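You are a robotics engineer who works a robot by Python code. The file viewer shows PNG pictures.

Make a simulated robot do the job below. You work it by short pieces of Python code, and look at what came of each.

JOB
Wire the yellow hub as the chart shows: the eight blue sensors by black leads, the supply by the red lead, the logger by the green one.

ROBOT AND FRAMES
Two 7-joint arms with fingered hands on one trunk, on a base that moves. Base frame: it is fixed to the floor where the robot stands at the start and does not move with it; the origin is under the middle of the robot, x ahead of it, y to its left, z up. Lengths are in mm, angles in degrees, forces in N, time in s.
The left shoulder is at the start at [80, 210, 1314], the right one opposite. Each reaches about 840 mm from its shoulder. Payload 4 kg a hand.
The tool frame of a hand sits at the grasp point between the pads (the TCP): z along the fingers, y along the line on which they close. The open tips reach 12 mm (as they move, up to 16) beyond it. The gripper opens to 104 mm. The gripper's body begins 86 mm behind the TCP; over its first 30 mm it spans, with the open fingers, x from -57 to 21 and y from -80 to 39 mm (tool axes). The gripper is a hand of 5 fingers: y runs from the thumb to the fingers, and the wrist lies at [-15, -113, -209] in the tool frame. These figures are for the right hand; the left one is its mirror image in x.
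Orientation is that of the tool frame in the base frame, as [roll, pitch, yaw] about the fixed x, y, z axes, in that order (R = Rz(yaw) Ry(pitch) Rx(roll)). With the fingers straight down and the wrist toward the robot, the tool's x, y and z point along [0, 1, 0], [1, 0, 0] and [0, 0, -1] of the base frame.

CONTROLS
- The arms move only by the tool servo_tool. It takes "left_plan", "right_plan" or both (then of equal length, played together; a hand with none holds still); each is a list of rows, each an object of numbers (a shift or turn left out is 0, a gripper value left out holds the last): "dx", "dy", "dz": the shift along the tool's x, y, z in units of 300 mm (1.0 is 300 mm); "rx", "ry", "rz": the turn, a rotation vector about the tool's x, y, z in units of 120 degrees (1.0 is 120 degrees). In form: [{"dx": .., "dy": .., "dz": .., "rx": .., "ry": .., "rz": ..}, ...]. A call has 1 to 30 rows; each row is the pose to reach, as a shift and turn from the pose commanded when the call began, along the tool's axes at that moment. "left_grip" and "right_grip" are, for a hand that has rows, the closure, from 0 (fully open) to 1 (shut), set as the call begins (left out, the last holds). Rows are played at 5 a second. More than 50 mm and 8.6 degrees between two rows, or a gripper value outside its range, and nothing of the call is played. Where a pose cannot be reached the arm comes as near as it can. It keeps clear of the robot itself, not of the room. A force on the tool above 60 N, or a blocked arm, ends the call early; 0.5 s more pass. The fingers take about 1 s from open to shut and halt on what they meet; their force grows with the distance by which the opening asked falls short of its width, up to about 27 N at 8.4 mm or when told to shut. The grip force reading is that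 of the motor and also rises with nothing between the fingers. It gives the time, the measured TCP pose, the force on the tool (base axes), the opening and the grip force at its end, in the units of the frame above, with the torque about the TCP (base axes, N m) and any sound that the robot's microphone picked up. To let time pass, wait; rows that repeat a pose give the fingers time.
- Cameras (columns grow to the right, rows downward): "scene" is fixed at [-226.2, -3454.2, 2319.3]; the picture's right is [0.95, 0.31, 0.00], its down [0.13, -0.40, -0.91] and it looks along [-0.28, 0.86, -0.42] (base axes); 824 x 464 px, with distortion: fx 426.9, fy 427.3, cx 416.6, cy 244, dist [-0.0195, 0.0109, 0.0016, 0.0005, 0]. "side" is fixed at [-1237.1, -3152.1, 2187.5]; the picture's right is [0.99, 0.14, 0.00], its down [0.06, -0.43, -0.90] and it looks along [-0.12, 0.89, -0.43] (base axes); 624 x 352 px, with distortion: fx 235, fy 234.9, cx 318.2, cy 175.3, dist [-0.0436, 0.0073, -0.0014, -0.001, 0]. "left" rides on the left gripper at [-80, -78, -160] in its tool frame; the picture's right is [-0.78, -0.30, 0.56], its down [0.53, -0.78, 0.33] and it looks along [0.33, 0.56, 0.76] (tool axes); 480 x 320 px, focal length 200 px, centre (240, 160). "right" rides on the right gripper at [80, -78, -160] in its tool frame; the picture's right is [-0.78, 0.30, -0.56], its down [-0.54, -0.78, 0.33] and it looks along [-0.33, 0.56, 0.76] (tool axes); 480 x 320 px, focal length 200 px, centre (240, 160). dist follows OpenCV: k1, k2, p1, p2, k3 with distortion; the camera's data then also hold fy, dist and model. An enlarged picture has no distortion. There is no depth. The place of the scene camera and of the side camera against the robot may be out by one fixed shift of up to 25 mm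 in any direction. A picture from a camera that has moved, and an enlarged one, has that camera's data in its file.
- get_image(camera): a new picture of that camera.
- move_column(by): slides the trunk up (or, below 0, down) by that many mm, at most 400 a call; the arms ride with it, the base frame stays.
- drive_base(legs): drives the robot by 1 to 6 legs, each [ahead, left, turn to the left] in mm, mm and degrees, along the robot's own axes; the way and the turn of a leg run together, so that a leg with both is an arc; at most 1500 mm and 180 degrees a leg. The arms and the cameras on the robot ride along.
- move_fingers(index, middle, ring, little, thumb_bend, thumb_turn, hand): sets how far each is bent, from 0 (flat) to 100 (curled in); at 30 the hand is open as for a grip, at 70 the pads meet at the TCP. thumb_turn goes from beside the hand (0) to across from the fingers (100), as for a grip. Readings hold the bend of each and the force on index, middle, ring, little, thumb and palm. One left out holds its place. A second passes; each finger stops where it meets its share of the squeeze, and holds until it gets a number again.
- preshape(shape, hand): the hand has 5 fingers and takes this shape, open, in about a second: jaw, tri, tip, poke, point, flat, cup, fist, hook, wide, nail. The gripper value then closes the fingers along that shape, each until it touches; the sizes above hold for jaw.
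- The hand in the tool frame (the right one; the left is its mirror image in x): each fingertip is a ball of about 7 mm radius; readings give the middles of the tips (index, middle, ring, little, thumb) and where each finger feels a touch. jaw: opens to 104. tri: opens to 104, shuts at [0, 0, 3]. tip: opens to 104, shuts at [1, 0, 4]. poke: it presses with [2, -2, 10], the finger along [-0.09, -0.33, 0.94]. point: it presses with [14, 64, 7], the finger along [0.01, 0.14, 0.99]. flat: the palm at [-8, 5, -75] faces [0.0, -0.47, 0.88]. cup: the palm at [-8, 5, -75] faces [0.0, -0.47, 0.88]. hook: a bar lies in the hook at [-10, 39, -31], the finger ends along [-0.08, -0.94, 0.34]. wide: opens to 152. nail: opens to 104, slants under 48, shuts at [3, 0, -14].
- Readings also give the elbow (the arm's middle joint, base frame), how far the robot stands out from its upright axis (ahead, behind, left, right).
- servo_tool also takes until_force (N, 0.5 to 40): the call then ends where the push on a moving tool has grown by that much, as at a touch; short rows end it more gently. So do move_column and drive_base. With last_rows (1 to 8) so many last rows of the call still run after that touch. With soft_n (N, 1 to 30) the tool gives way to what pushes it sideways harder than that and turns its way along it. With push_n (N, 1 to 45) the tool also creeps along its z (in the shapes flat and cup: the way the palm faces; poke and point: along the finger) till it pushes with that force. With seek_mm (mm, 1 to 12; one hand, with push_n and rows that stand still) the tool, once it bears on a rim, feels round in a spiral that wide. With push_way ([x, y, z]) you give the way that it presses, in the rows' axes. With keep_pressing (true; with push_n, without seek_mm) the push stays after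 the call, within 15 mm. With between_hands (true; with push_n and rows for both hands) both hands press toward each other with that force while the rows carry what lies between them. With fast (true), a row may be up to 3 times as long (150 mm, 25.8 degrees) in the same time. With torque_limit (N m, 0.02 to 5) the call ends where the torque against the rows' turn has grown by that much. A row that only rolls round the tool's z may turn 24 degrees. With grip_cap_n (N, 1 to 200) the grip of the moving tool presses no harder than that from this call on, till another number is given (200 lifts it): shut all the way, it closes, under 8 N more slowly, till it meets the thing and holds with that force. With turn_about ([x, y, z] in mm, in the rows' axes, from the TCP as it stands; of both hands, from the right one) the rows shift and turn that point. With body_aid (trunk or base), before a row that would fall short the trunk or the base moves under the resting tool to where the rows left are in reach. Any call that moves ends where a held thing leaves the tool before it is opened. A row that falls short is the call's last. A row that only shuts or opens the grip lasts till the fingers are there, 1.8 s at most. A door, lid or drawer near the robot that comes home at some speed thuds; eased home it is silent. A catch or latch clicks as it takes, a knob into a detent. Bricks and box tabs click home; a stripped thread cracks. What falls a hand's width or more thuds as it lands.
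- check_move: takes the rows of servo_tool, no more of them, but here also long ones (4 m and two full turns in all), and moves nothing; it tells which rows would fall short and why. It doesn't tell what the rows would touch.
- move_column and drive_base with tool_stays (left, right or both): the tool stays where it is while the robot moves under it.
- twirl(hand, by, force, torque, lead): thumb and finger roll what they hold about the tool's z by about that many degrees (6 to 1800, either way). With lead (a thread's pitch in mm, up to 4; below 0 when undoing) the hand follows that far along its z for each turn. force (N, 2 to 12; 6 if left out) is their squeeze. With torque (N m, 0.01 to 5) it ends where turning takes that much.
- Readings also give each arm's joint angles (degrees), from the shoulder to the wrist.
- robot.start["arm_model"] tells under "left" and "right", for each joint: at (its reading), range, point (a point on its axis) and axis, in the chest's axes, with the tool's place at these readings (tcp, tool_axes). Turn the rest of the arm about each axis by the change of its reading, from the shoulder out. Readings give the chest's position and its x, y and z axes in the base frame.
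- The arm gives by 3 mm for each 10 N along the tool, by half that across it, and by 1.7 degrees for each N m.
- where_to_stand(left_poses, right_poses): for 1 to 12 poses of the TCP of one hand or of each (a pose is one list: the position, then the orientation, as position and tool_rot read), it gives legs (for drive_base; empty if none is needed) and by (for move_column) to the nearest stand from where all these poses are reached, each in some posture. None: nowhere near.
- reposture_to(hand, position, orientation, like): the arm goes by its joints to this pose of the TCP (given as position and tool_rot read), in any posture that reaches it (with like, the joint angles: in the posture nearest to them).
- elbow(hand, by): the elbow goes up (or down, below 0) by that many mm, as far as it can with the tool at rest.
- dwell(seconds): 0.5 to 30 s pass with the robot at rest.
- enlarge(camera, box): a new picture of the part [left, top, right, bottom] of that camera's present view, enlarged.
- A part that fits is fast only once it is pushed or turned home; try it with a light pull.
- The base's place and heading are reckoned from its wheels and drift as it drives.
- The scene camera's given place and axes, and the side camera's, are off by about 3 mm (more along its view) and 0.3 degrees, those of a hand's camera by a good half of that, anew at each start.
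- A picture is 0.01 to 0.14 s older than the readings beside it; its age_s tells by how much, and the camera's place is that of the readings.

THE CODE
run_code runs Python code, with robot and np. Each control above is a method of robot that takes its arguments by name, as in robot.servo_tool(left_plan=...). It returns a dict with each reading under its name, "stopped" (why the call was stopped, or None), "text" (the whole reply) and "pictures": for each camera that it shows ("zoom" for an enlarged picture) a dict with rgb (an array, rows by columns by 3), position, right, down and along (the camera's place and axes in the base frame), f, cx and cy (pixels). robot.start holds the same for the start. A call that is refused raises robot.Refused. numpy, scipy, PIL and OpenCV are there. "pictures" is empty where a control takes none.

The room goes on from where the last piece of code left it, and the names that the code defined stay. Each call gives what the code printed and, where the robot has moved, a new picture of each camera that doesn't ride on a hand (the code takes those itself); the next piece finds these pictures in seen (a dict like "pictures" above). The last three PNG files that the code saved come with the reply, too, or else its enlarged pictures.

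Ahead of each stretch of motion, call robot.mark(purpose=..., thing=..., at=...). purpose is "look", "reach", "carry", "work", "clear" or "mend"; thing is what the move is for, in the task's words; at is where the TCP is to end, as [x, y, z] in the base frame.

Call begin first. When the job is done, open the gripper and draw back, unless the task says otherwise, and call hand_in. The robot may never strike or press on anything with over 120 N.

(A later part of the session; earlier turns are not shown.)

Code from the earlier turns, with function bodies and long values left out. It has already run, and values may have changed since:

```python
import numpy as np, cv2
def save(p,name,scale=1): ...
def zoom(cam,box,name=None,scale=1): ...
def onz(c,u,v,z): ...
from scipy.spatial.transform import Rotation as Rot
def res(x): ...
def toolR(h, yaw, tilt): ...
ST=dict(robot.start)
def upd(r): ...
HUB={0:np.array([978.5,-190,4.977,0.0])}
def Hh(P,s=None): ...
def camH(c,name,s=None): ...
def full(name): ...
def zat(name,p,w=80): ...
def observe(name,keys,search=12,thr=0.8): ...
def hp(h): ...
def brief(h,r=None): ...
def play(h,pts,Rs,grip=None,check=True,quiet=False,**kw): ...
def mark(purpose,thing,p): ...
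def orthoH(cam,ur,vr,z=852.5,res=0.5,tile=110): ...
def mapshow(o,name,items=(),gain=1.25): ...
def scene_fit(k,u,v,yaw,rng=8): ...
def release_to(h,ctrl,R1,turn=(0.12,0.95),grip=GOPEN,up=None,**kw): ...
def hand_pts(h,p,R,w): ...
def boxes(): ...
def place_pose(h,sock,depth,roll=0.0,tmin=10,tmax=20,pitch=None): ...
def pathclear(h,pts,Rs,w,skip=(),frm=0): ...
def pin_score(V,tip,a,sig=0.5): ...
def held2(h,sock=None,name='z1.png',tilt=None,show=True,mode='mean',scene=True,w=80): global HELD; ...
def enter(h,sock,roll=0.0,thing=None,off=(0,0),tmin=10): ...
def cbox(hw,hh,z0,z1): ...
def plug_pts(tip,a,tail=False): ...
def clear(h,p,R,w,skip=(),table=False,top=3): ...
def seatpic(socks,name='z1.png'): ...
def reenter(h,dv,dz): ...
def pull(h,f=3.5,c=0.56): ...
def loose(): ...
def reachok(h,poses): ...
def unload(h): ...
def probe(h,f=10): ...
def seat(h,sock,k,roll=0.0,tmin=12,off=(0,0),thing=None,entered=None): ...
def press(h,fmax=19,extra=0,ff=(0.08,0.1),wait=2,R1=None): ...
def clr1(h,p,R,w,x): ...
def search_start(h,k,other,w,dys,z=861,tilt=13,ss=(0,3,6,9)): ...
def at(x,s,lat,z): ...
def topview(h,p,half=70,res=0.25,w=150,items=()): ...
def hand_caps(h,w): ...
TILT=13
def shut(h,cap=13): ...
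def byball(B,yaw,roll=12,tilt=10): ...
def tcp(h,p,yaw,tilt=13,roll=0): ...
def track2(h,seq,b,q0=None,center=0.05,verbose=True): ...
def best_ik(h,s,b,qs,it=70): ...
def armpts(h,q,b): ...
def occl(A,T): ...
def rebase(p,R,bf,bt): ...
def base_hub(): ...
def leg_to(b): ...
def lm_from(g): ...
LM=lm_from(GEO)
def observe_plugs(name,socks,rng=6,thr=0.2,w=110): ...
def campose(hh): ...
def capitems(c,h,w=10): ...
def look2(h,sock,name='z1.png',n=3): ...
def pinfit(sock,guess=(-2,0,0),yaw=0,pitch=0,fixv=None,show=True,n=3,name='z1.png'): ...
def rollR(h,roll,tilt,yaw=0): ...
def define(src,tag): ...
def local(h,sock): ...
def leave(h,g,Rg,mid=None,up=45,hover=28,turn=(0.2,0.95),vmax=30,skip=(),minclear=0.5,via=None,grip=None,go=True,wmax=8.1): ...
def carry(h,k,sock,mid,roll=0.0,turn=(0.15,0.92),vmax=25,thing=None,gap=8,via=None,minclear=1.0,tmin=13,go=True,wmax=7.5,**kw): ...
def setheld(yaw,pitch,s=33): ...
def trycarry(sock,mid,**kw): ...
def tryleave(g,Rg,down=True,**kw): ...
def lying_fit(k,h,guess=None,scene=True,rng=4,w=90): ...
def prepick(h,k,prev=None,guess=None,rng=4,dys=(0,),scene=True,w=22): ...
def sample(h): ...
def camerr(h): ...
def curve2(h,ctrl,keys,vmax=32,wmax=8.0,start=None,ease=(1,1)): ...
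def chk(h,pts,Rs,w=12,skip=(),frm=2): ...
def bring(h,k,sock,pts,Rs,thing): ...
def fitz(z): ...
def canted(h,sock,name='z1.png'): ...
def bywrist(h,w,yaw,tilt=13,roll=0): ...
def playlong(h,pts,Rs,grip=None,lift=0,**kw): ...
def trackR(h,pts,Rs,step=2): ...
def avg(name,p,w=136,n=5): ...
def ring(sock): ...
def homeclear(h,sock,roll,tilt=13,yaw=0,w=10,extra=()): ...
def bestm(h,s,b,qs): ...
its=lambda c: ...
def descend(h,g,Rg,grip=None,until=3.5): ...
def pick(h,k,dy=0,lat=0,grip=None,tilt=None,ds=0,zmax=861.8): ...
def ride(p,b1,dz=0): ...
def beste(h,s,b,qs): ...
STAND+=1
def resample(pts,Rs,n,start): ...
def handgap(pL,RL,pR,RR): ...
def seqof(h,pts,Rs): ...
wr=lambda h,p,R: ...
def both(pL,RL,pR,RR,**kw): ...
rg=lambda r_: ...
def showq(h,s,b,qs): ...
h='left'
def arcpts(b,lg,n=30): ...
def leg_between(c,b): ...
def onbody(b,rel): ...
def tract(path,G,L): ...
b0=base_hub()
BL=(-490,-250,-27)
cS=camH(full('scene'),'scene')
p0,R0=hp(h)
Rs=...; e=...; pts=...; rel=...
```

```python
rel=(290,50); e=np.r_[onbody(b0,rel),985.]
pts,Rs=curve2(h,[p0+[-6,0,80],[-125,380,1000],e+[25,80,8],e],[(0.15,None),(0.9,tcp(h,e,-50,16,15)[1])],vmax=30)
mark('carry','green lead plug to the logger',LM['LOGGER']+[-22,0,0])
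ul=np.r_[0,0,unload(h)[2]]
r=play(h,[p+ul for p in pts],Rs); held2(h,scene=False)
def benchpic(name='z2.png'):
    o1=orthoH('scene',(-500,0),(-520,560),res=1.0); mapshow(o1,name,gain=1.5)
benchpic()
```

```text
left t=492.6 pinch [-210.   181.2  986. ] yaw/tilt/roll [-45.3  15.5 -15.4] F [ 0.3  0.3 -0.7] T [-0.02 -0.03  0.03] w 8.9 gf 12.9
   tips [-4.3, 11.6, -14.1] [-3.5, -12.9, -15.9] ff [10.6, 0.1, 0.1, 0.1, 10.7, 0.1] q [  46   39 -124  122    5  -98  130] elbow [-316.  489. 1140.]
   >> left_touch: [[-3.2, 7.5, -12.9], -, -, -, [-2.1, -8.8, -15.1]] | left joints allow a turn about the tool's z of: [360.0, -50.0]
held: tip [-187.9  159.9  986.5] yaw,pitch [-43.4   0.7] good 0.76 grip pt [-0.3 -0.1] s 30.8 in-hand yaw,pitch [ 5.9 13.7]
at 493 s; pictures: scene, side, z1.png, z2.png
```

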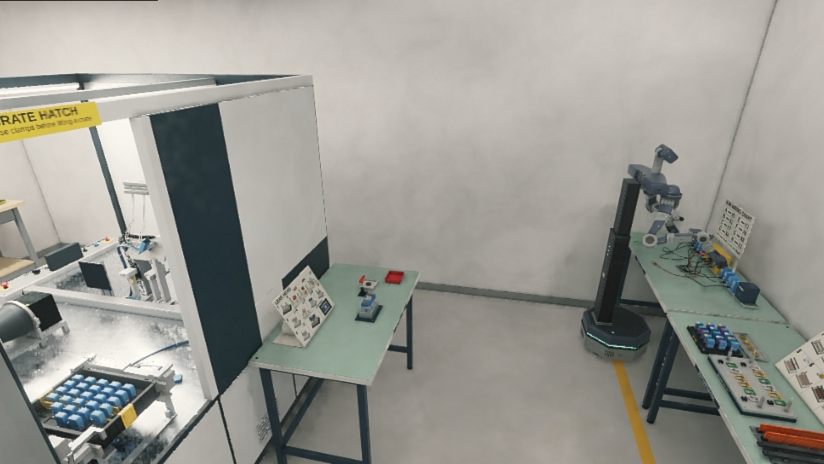

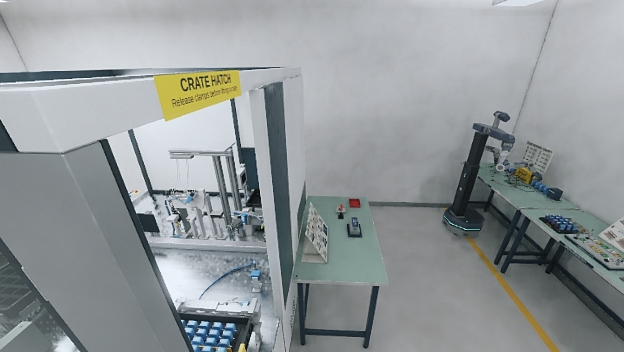

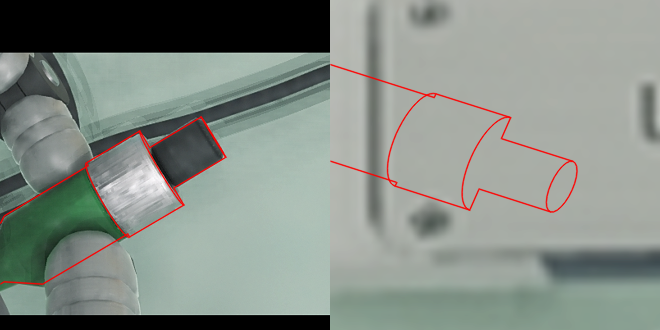

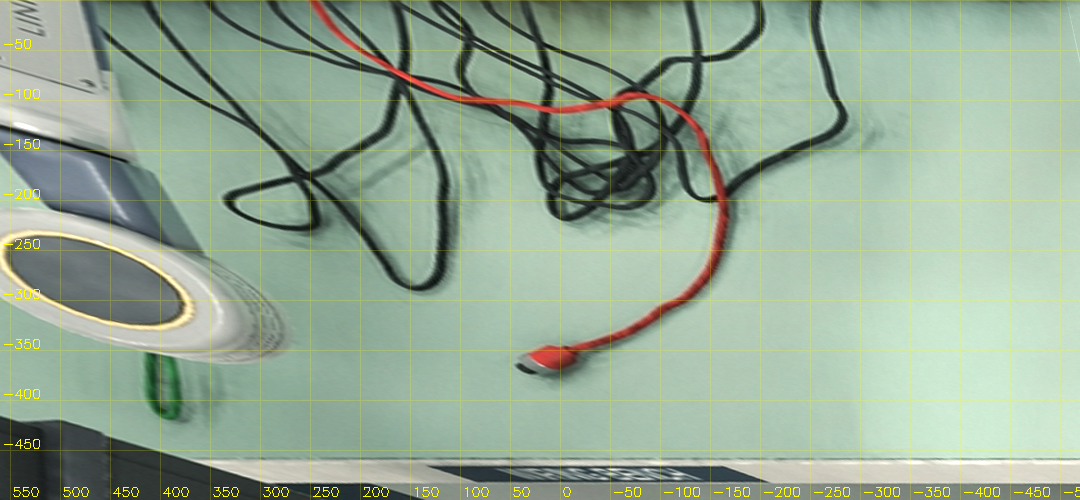

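```python
M=(-1190,40,-12); lg=leg_to(M); print(lg)
r=upd(robot.drive_base(legs=[lg])); print(r['stopped'],[l for l in r['text'].split('\n') if 'heard' in l or 'bump' in l]); brief('left',r); print(base_hub())
benchpic(); z=zoom('scene',[540,195,780,330]); save(np.hstack([z['rgb'],cv2.resize(full('left')['rgb'],(z['rgb'].shape[0]*3//2,z['rgb'].shape[0]))]),'z1.png')
```

```text
[-687.3, -125.5, -15.4]
None ['heard: thud, thud']
left t=497.2 pinch [-913.2   29.8  984.6] yaw/tilt/roll [-60.5  15.5 -15.4] F [ 0.2 -0.2 -0.5] T [-0.03 -0.02  0.01] w 8.8 gf 13.1
   tips [-3.5, 10.6, -14.4] [-2.9, -12.9, -15.7] ff [10.8, 0.0, 0.0, 0.0, 10.7, 0.1] q [  46   39 -125  122    6  -98  130] elbow [-935.  359. 1142.]
   >> left_touch: [[-2.2, 7.0, -11.9], -, -, -, [-2.4, -7.4, -13.8]] | heard: thud, thud
[-1208.68876856    43.29726999   -11.63192725]
at 499 s; pictures: scene, side, z2.png, z1.png
```

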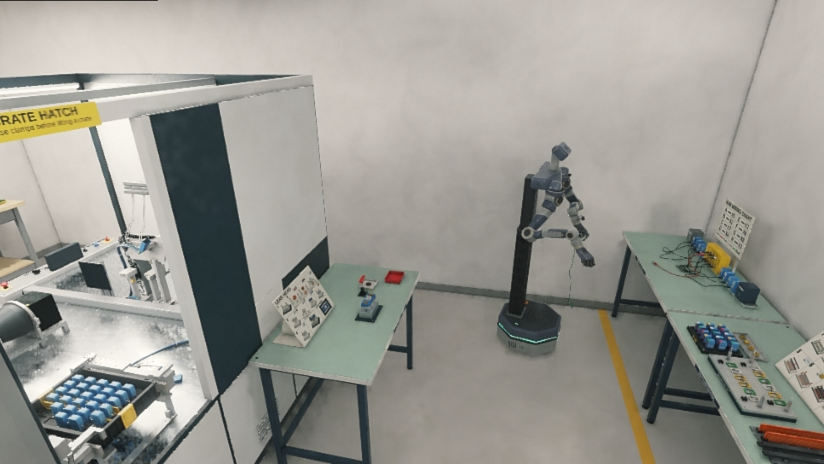

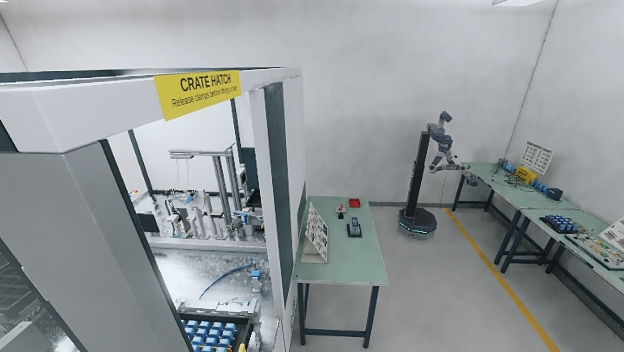

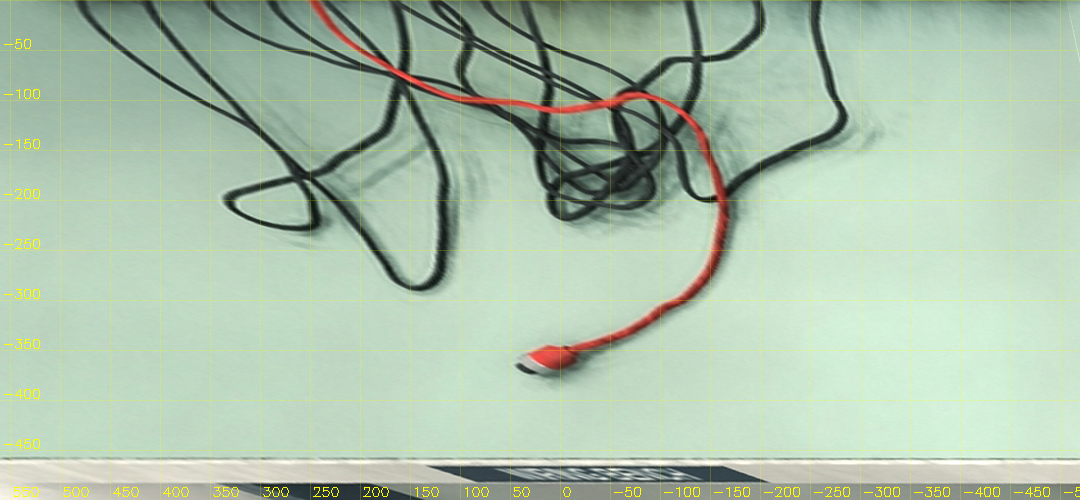

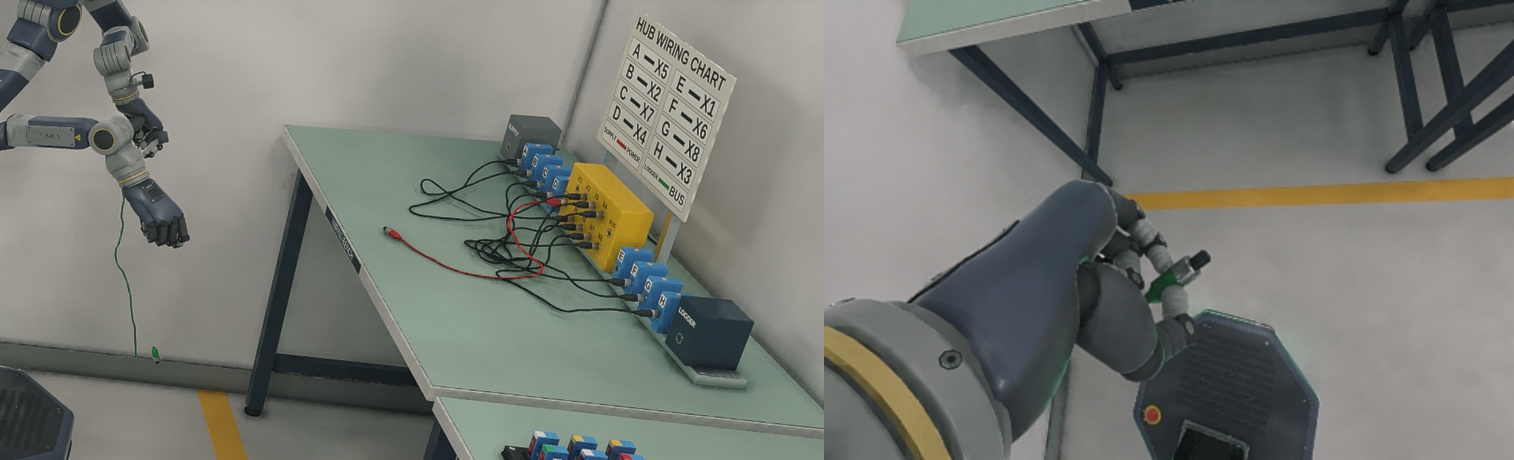

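```python
z1=zoom('scene',[520,235,656,345]); z2=zoom('side',[400,160,504,240])
print(z1['rgb'].shape,z2['rgb'].shape)
a_=z1['rgb']; b_=cv2.resize(z2['rgb'],(int(z2['rgb'].shape[1]*a_.shape[0]/z2['rgb'].shape[0]),a_.shape[0]))
save(np.clip(np.hstack([a_,b_]).astype(float)*1.5,0,255).astype(np.uint8),'z1.png')
save(cv2.resize(full('right')['rgb'],(960,640)),'z2.png')
held2('left',scene=False,show=False)
```

```text
(460, 824, 3) (350, 624, 3)
held: tip [-900.7    4.4  994.6] yaw,pitch [-59.6  19.2] good 0.75 grip pt [-2.1  0.4] s 29.9 in-hand yaw,pitch [-0.2 -3.8]
at 504 s; pictures: z1.png, z2.png
```

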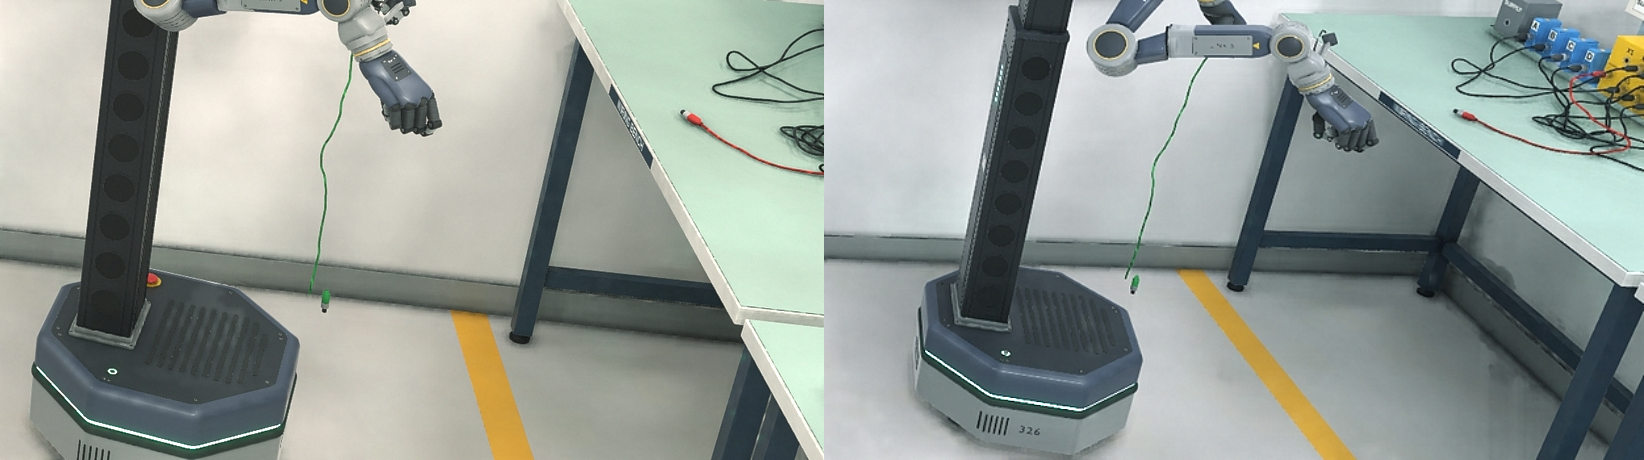

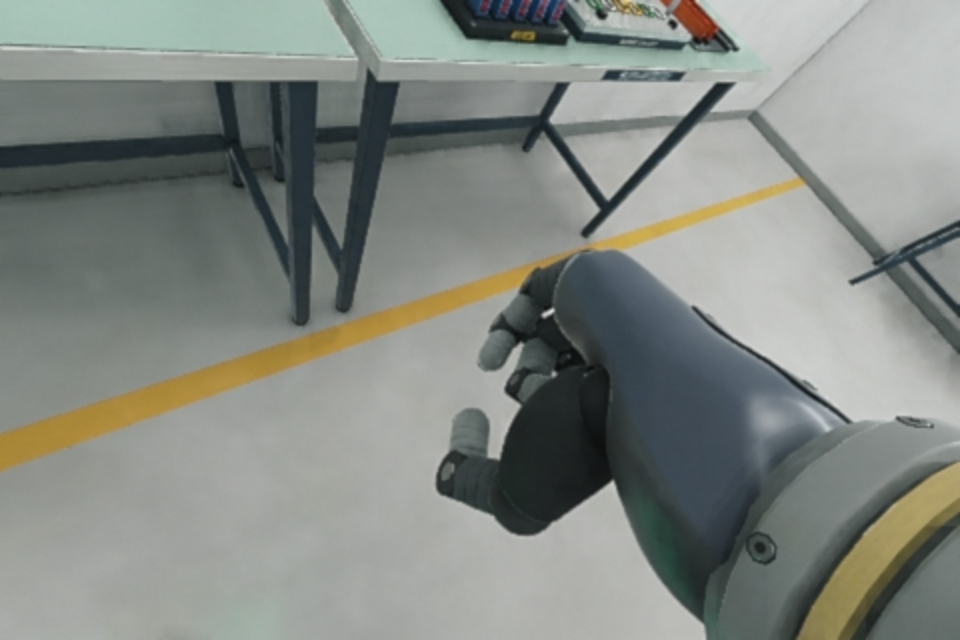

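```python
ims=[]
def shot():
    z=zoom('scene',[540,270,608,325]); return cv2.resize(np.clip(z['rgb'].astype(float)*1.5,0,255).astype(np.uint8),(412,230))
for i in range(4): ims.append(shot())
r=upd(robot.dwell(seconds=4)); print(r['time_s'],[l for l in r['text'].split('\n') if 'heard' in l])
for i in range(4): ims.append(shot())
save(np.vstack([np.hstack(ims[:4]),np.hstack(ims[4:])]),'z1.png')
```

```text
511.3 []
at 512 s; pictures: scene, side, z1.png
```

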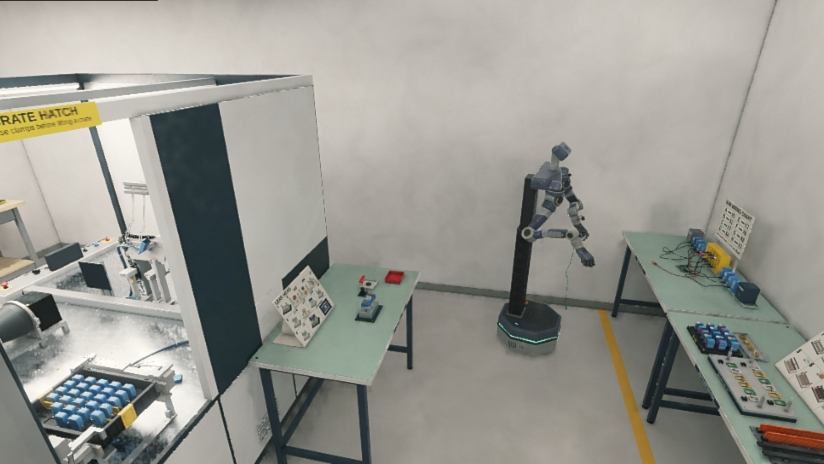

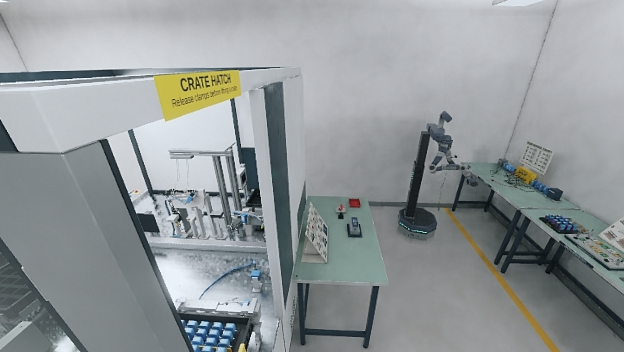

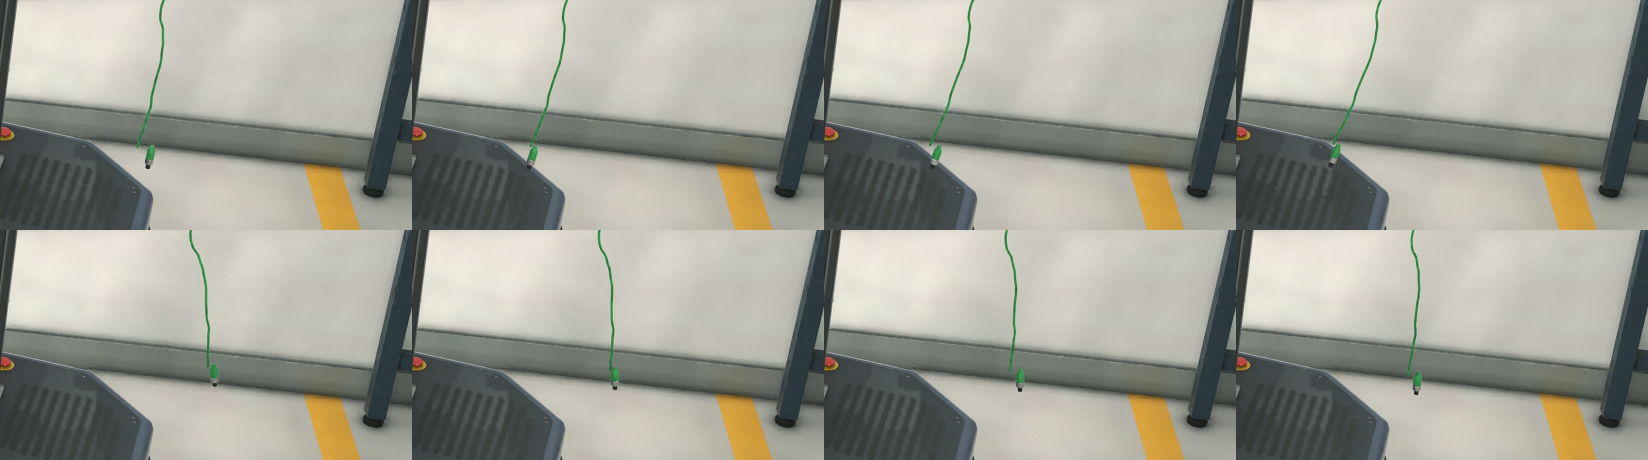

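```python
b1=base_hub(); print(b1, ST['chest position'])
# length of the hanging lead
cS=camH(zoom('scene',[540,270,608,325]),'scene'); im=cS['rgb'].astype(float); m=(im[...,1]>im[...,0]+22)&(im[...,1]>im[...,2]+18); m[:150]=False; m[:,:120]=False
ys,xs=np.nonzero(m); j=ys.argmax(); d=cS['along']+cS['right']*(xs[j]-cS['cx'])/cS['f']+cS['down']*(ys[j]-cS['cy'])/cS['f']; p0,R0=hp('left'); t=((p0-cS['position'])[:2]@d[:2])/(d[:2]@d[:2]); print('lowest green',(cS['position']+t*d).round(0),'pinch',p0.round(0))
h='left'
for rel,z,yw,tl,rl in (((480,40),1590,-45,65,0),((480,60),1590,-60,55,10),((500,60),1590,-40,80,0),((500,60),1590,-70,40,30)):
    e=np.r_[onbody(b1,rel),z]; Re=tcp(h,e,b1[2]+yw,tl,rl)[1]
    pts,Rs=curve2(h,[np.r_[onbody(b1,(400,50)),1120],np.r_[onbody(b1,(rel[0],rel[1])),1380],e],[(1,Re)],vmax=36)
    print(rel,yw,tl,chk(h,pts,Rs)[::2]); o_=track2(h,seqof(h,pts,Rs)[::3]+seqof(h,pts,Rs)[-1:],(*b1,ST['chest position'][2]),verbose=False); print('   ',[(int(a[0]),int(a[1])) for a in o_],o_[-1][2].round(0),o_[-1][3].round(0),int(o_[-1][4]))
```

```text
[-1208.79794287    43.20737577   -11.63192725] [-225.9, -262.0, 1367.1]
lowest green [-970.   40.  354.] pinch [-916.   31.  985.]
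(480, 40) -45 65 (21, 'every row is in reach')
    [(0, 16), (0, 9), (0, 0), (14, 0), (0, 1), (0, 5), (0, 8), (0, 7)] [  23.  116.  -42.   97.   54. -106.  130.] [-817.  300. 1487.] 365
(480, 60) -60 55 (21, 'every row is in reach')
    [(0, 16), (0, 10), (0, 3), (0, 2), (0, 8), (0, 13), (0, 9), (0, 7)] [ 32. 117. -37.  86.  78. -99. 113.] [-831.  340. 1488.] 413
(500, 60) -40 80 (21, 'every row is in reach')
    [(0, 16), (0, 11), (0, 4), (3, 0), (4, 0), (0, 2), (0, 6), (0, 7)] [  14.   99.  -37.  106.   25. -108.  128.] [-787.  259. 1400.] 329
(500, 60) -70 40 (21, "left hand would fall short: row 18, 19, 20, 21 (row 18: the arm would meet the robot's body; short by 12.0 mm and 0.0 degrees; the last pose is in reach with the trunk mo")
    [(0, 16), (0, 10), (0, 5), (0, 8), (0, 12), (0, 12), (0, 2), (3, 0)] [  22.  124.  -46.   50.   98. -110.   89.] [-836.  296. 1524.] 526
at 516 s; pictures: scene, side, 2019_zoom.png
```

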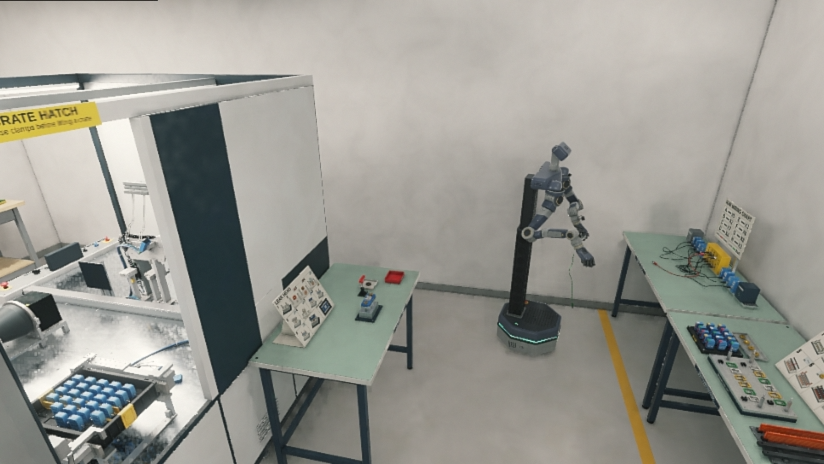

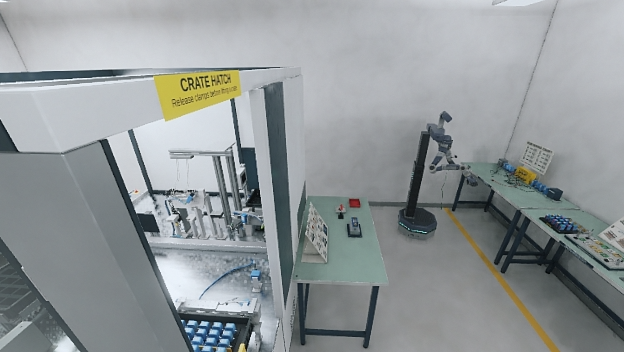

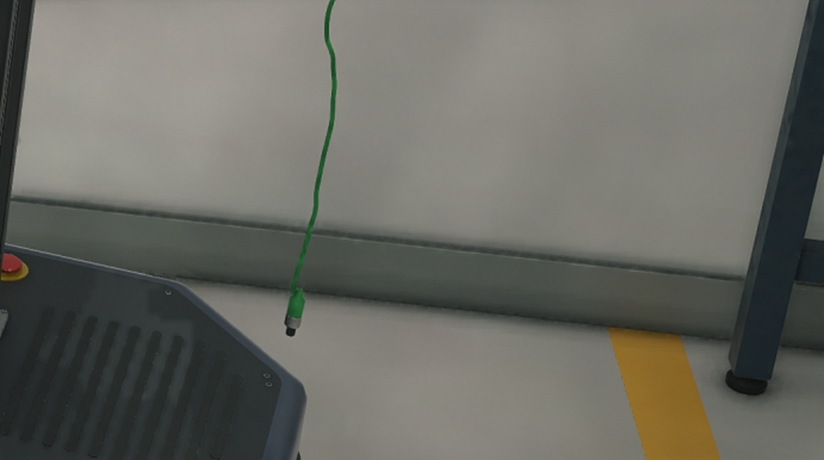

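```python
rel=(485,60); e=np.r_[onbody(b1,rel),1590]; Re=tcp(h,e,b1[2]-60,57,10)[1]
pts,Rs=curve2(h,[np.r_[onbody(b1,(410,55)),1110],np.r_[onbody(b1,rel),1370],e],[(1,Re)],vmax=33)
mark('mend','green lead: lift its hanging end back above the bench',e)
r=play(h,pts,Rs)
z=zoom('scene',[510,110,710,300]); save(np.clip(z['rgb'].astype(float)*1.4,0,255).astype(np.uint8),'z1.png')
held2(h,scene=False,show=False)
```

```text
left t=521.8 pinch [-723.1    3.5 1588. ] yaw/tilt/roll [-57.   55.6  -9.9] F [-0.7  0.5 -1.7] T [ 0.03 -0.   -0.01] w 8.9 gf 12.8
   tips [-4.2, 11.1, -14.7] [-3.1, -13.5, -15.5] ff [10.7, 0.1, 0.1, 0.0, 10.7, 0.0] q [  24  110  -29   87   66 -107  110] elbow [-813.  299. 1454.]
   >> left_touch: [[-3.0, 6.9, -12.1], -, -, -, [-1.9, -6.8, -13.2]] | left joints allow a turn about the tool's z of: [190.0, 0.0]
held: tip [-713.5  -12.6 1614.8] yaw,pitch [-55.5  58.1] good 0.82 grip pt [-0.6  2. ] s 32.7 in-hand yaw,pitch [ 0.  -2.6]
at 522 s; pictures: scene, side, z1.png
```

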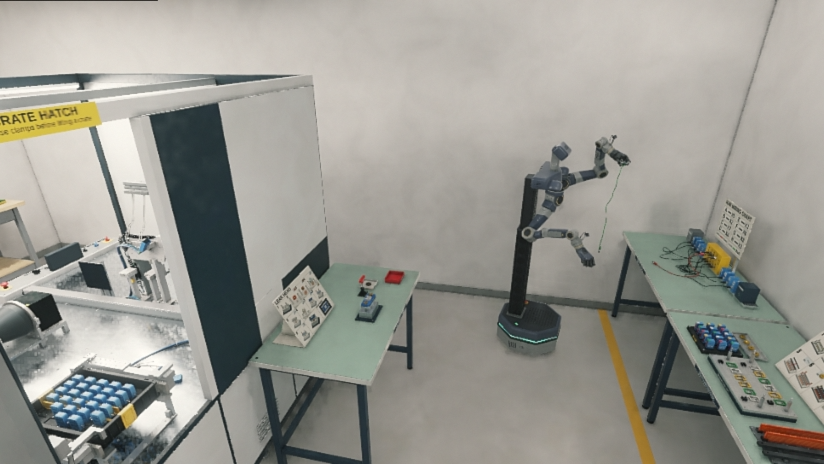

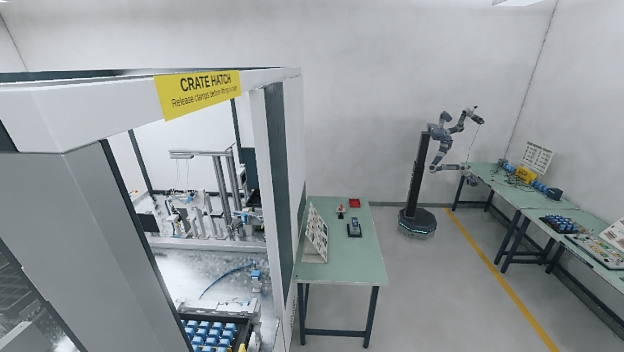

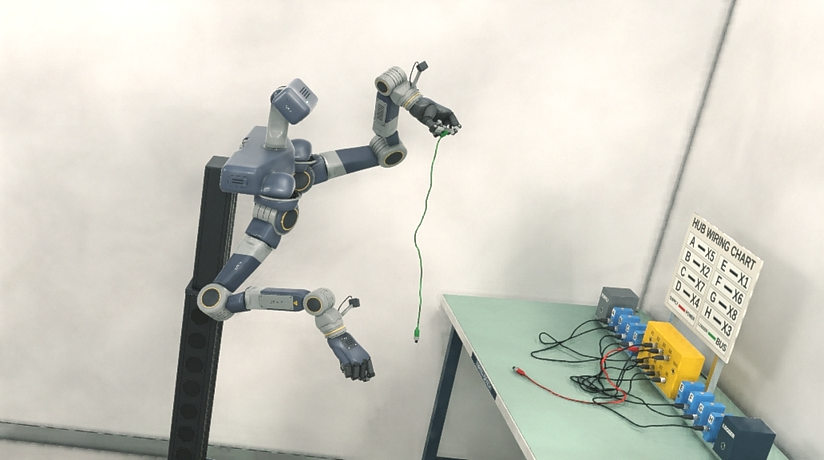

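```python
def hanging(ref):
    """lowest green point, taken at the depth of ref"""
    cS=camH(zat('scene',ref,136),'scene'); im=cS['rgb'].astype(float); m=(im[...,1]>im[...,0]*1.45+4)&(im[...,1]>im[...,2]*1.3+4)
    ys,xs=np.nonzero(m)
    if len(ys)==0: return None
    j=ys.argmax(); d=cS['along']+cS['right']*(xs[j]-cS['cx'])/cS['f']+cS['down']*(ys[j]-cS['cy'])/cS['f']; t=((np.array(ref)-cS['position'])[:2]@d[:2])/(d[:2]@d[:2]); return cS['position']+t*d
S=[hanging([-738,28,950]) for i in range(10)]; print(np.array([s for s in S if s is not None]).round(0).T)
```

```text
[[-765. -764. -763. -761. -754. -747. -733. -721. -715. -711.]
 [  34.   34.   34.   33.   32.   30.   27.   24.   22.   21.]
 [ 916.  917.  918.  919.  920.  922.  924.  927.  928.  931.]]
at 526 s; pictures: 2042_zoom.png, 2043_zoom.png, 2044_zoom.png
```

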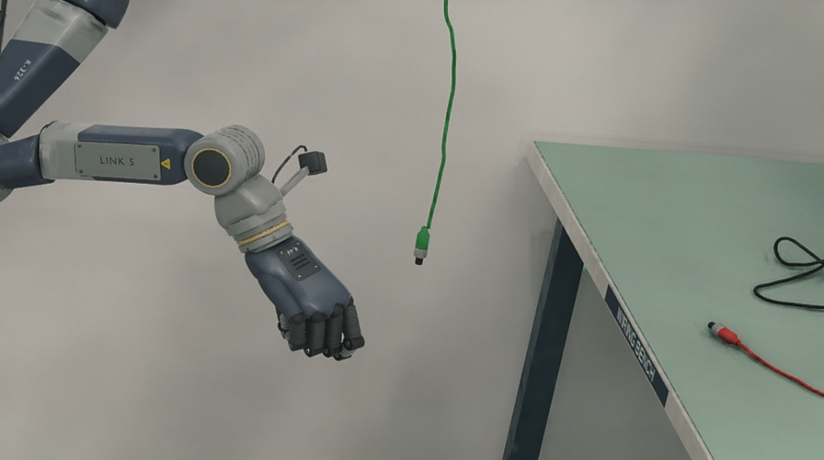

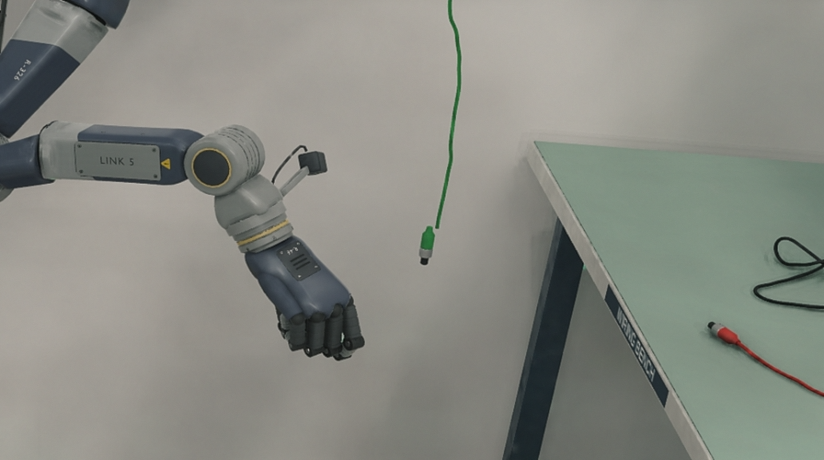

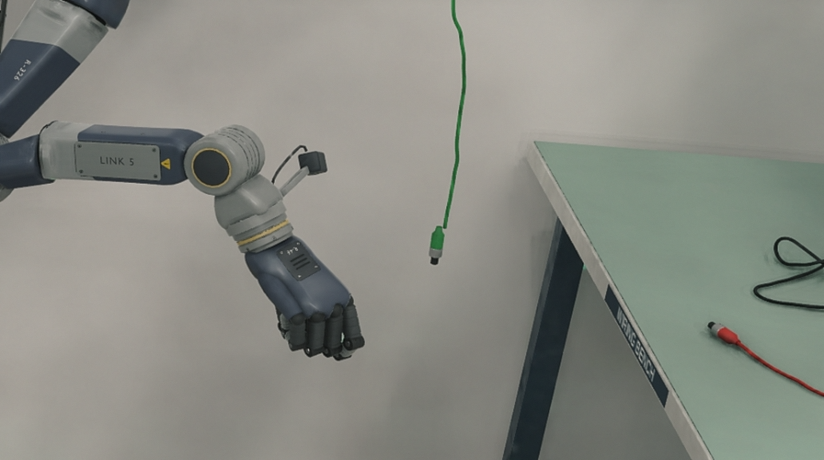

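```python
M=(-768,-146,-20); lg=leg_to(M); print(lg)
mark('mend','green lead: bring its hanging end over the bench',[-292,-255,1588])
r=upd(robot.drive_base(legs=[lg])); print(r['stopped'],[l for l in r['text'].split('\n') if 'heard' in l or 'bump' in l]); brief('left',r); print(base_hub())
STAND+=1; HUB[STAND]=HUB[STAND-1].copy()
S=[hanging([-305,-230,930]) for i in range(12)]; print(np.array([s for s in S if s is not None]).round(0).T)
z=zoom('scene',[570,130,800,340]); save(np.clip(z['rgb'].astype(float)*1.3,0,255).astype(np.uint8),'z1.png')
save(np.hstack([cv2.resize(full(c_)['rgb'],(720,480)) for c_ in ('left','right')]),'z2.png')
```

```text
[476.1, -62.0, -8.4]
None []
left t=530.6 pinch [-286.6 -262.4 1589.9] yaw/tilt/roll [-65.6  55.6  -9.8] F [ 0.1 -0.  -0.1] T [ 0.02 -0.   -0.02] w 8.9 gf 12.7
   tips [-4.2, 11.1, -14.7] [-3.9, -12.2, -14.9] ff [10.5, 0.0, 0.0, 0.0, 10.2, 0.1] q [  15  107  -22   86   55 -115  105] elbow [-320.   -1. 1433.]
   >> left_touch: [[-2.8, 7.8, -12.3], -, -, -, [-3.4, -8.0, -13.3]]
[-759.12659943 -152.0505124   -19.93192725]
[[-271. -275. -286. -291. -293. -304. -306. -354. -317. -317. -314. -314.]
 [-244. -243. -238. -236. -235. -231. -229. -211. -225. -225. -226. -226.]
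 [ 930.  932.  932.  933.  933.  932.  932.  742.  927.  925.  923.  920.]]
at 532 s; pictures: scene, side, z1.png, z2.png
```

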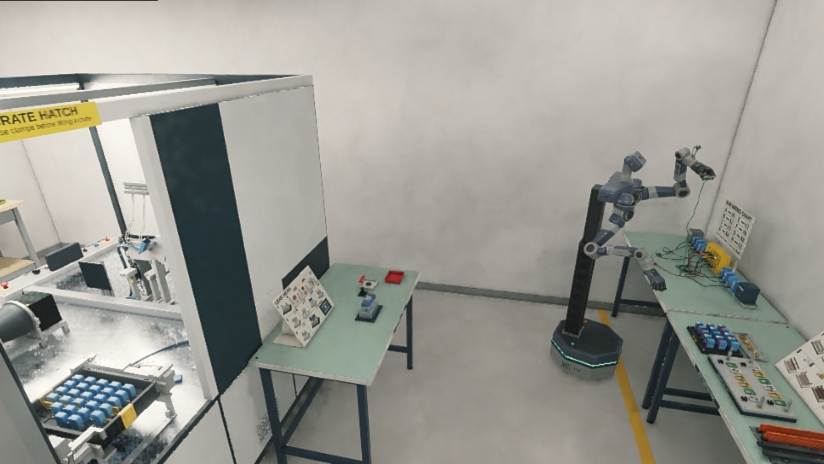

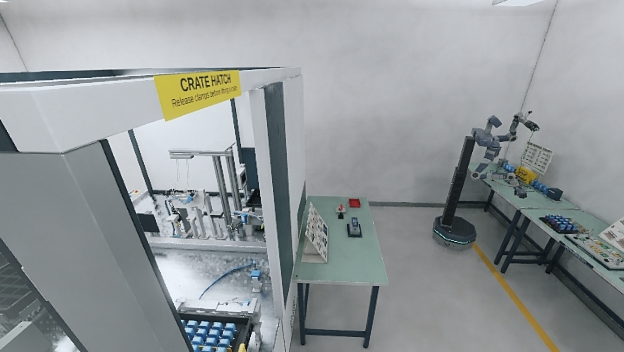

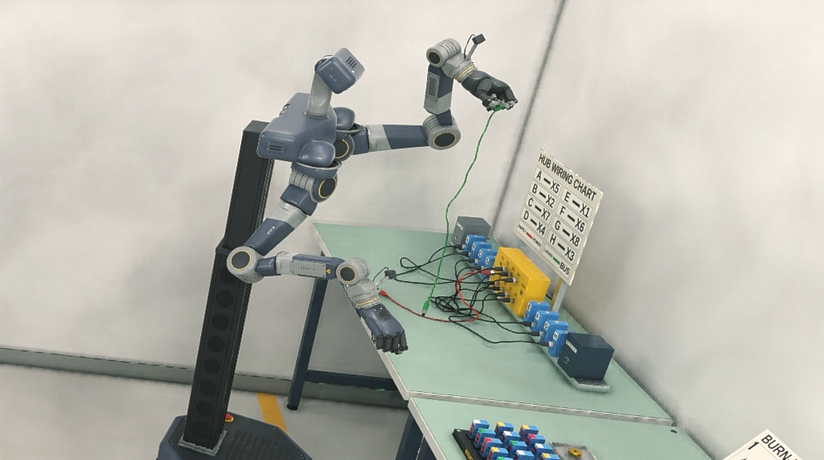

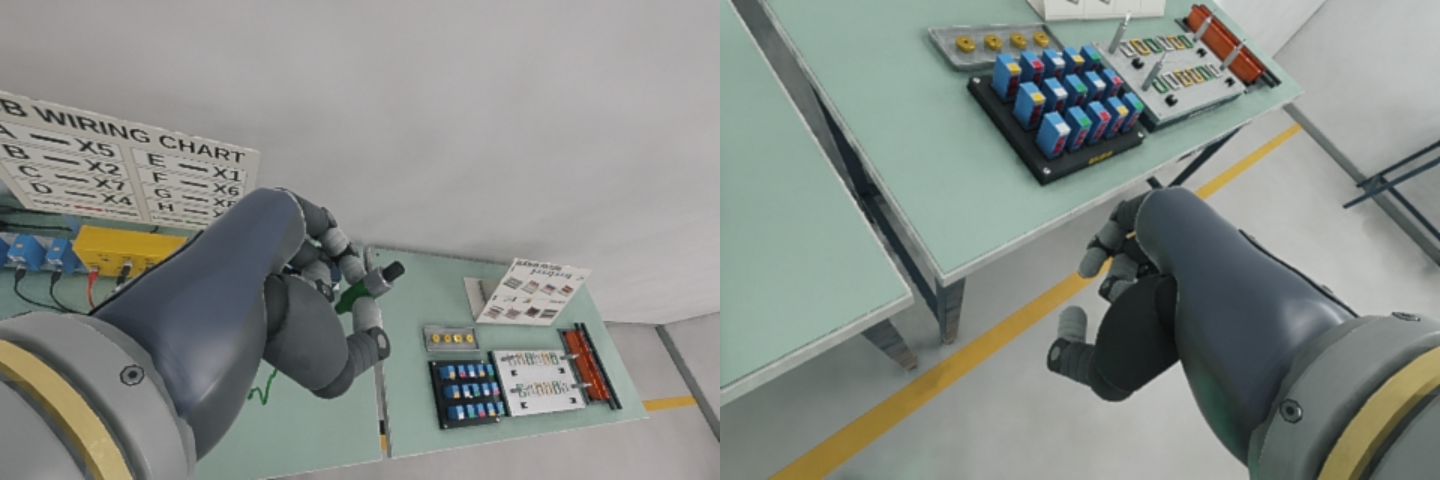

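```python
cR=camH(full('right'),'right'); print('bench corner',onz(cR,128.7,195.3,850).round(0))
obL,_=observe('left',['ledD','ledC','ledB'],search=24)
b2=base_hub(); p0,R0=hp(h)
e=np.array([-372,-445,1170.]); Re=tcp(h,e,-58,22,15)[1]
pts,Rs=curve2(h,[[-235,-252,1520],[-290,-330,1420],[-370,-440,1280],e],[(0.1,None),(1,Re)],vmax=26)
print(chk(h,pts,Rs)[::2]); print(np.array(pts).round(0)[::2].tolist())
o_=track2(h,seqof(h,pts,Rs)[::3]+seqof(h,pts,Rs)[-1:],(*b2,ST['chest position'][2]))
def ride2(p,c,b): 
    q=Rot.from_euler('z',b[2]-c[2],degrees=True).as_matrix()@(np.asarray(p,float)-[c[0],c[1],0]); return q+[b[0],b[1],0]
print('after the drive: hand',ride2(e,b2,BL).round(0),'elbow',ride2(o_[-1][3],b2,BL).round(0),'right hand',ride2(hp('right')[0],b2,BL).round(0),'gap',handgap(e,Re,*hp('right')))
```

```text
bench corner [-459. -632.  850.]
left ledD 0.93 [0.2 0.4] | left ledC 0.93 [-0.2  0.4] | 
(22, 'every row is in reach')
[[-283.0, -262.0, 1584.0], [-269.0, -267.0, 1546.0], [-271.0, -285.0, 1500.0], [-282.0, -309.0, 1458.0], [-296.0, -333.0, 1417.0], [-312.0, -358.0, 1377.0], [-329.0, -382.0, 1337.0], [-344.0, -405.0, 1296.0], [-358.0, -424.0, 1253.0], [-369.0, -440.0, 1207.0], [-372.0, -445.0, 1174.0]]
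   [-283. -262. 1584.  -80.   57.   10.] err 0.0 margin 2 wrist 407 [  17.  106.  -24.   87.   57. -113.  107.] elbow [-316.   11. 1433.]
   [-268. -275. 1522.  -80.   57.   10.] err 0.0 margin 10 wrist 372 [  22.   98.  -33.   96.   59. -105.  111.] elbow [-311.   41. 1393.]
   [-282. -309. 1458.  -79.   55.   10.] err 0.0 margin 15 wrist 342 [  22.   94.  -44.  103.   57. -100.  120.] elbow [-309.   41. 1373.]
   [-304. -346. 1397.  -77.   51.   11.] err 0.0 margin 15 wrist 331 [ 16.  93. -56. 105.  52. -99. 130.] elbow [-308.   17. 1370.]
   [-329. -382. 1337.  -73.   45.   12.] err 0.0 margin 13 wrist 343 [   8.   92.  -66.  103.   49. -101.  139.] elbow [-312.  -27. 1366.]
   [-351. -415. 1274.  -68.   37.   13.] err 0.0 margin 11 wrist 375 [  -2.   89.  -74.   95.   48. -104.  144.] elbow [-324.  -77. 1355.]
   [-369. -440. 1207.  -61.   27.   14.] err 0.0 margin 10 wrist 420 [ -11.   85.  -79.   84.   50. -104.  147.] elbow [-343. -119. 1336.]
   [-372. -445. 1170.  -58.   22.   15.] err 0.0 margin 11 wrist 443 [ -14.   83.  -80.   77.   51. -104.  147.] elbow [-352. -132. 1324.]
   [-372. -445. 1170.  -58.   22.   15.] err 0.0 margin 11 wrist 443 [ -14.   83.  -81.   77.   52. -104.  147.] elbow [-352. -132. 1325.]
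after the drive: hand [-142. -588. 1170.] elbow [ -83. -280. 1325.] right hand [-362. -813. 1019.] gap 189.5793148962954
at 535 s; pictures: scene, side, 2063_zoom.png, 2064_zoom.png
```

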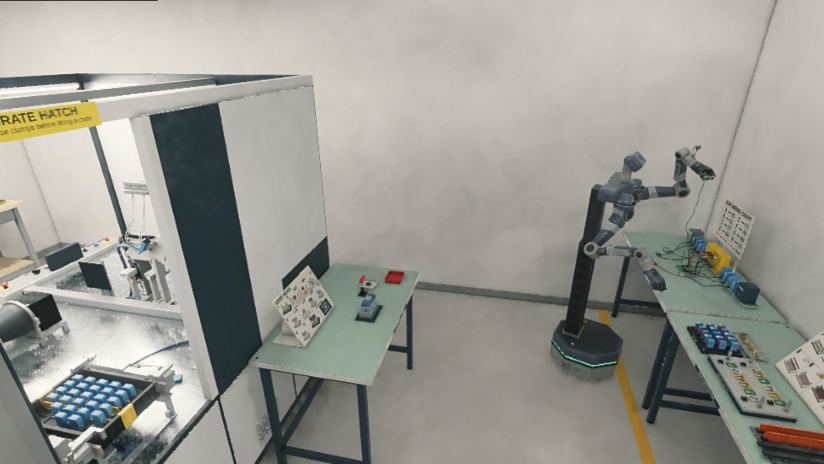

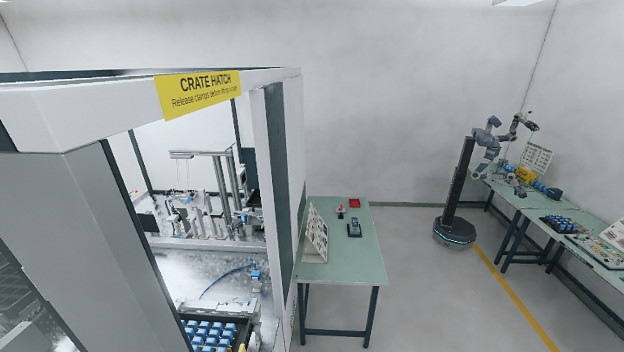

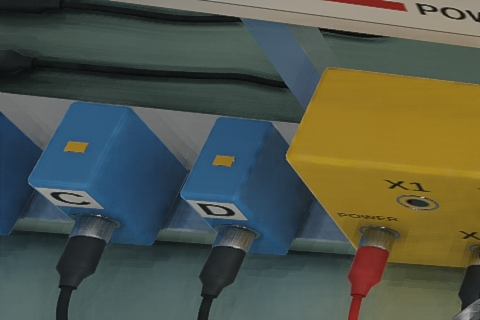

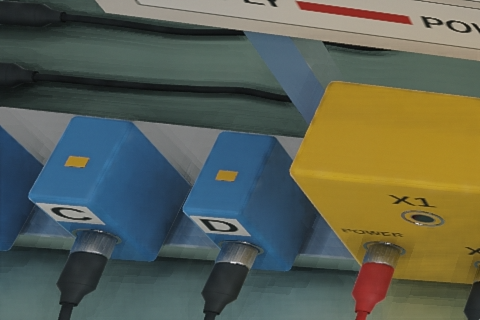

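```python
mark('mend','green lead: lay its free end back on the bench',e)
r=play(h,pts,Rs)
benchpic(); z=zoom('scene',[610,215,790,330]); save(np.clip(z['rgb'].astype(float)*1.3,0,255).astype(np.uint8),'z1.png')
```

```text
left t=540.2 pinch [-371.4 -446.7 1170. ] yaw/tilt/roll [-52.   21.2 -15.1] F [ 0.7 -0.2 -0.1] T [-0.01 -0.01 -0.02] w 8.8 gf 13.6
   tips [-4.2, 11.1, -14.7] [-3.6, -13.4, -14.9] ff [10.5, 0.0, 0.1, 0.0, 10.5, 0.0] q [ -14   80  -77   78   48 -105  145] elbow [-357. -130. 1310.]
   >> left_touch: [[-2.0, 7.0, -12.0], -, -, -, [-3.1, -7.8, -13.2]] | left joints allow a turn about the tool's z of: [280.0, -40.0]
at 540 s; pictures: scene, side, z2.png, z1.png
```

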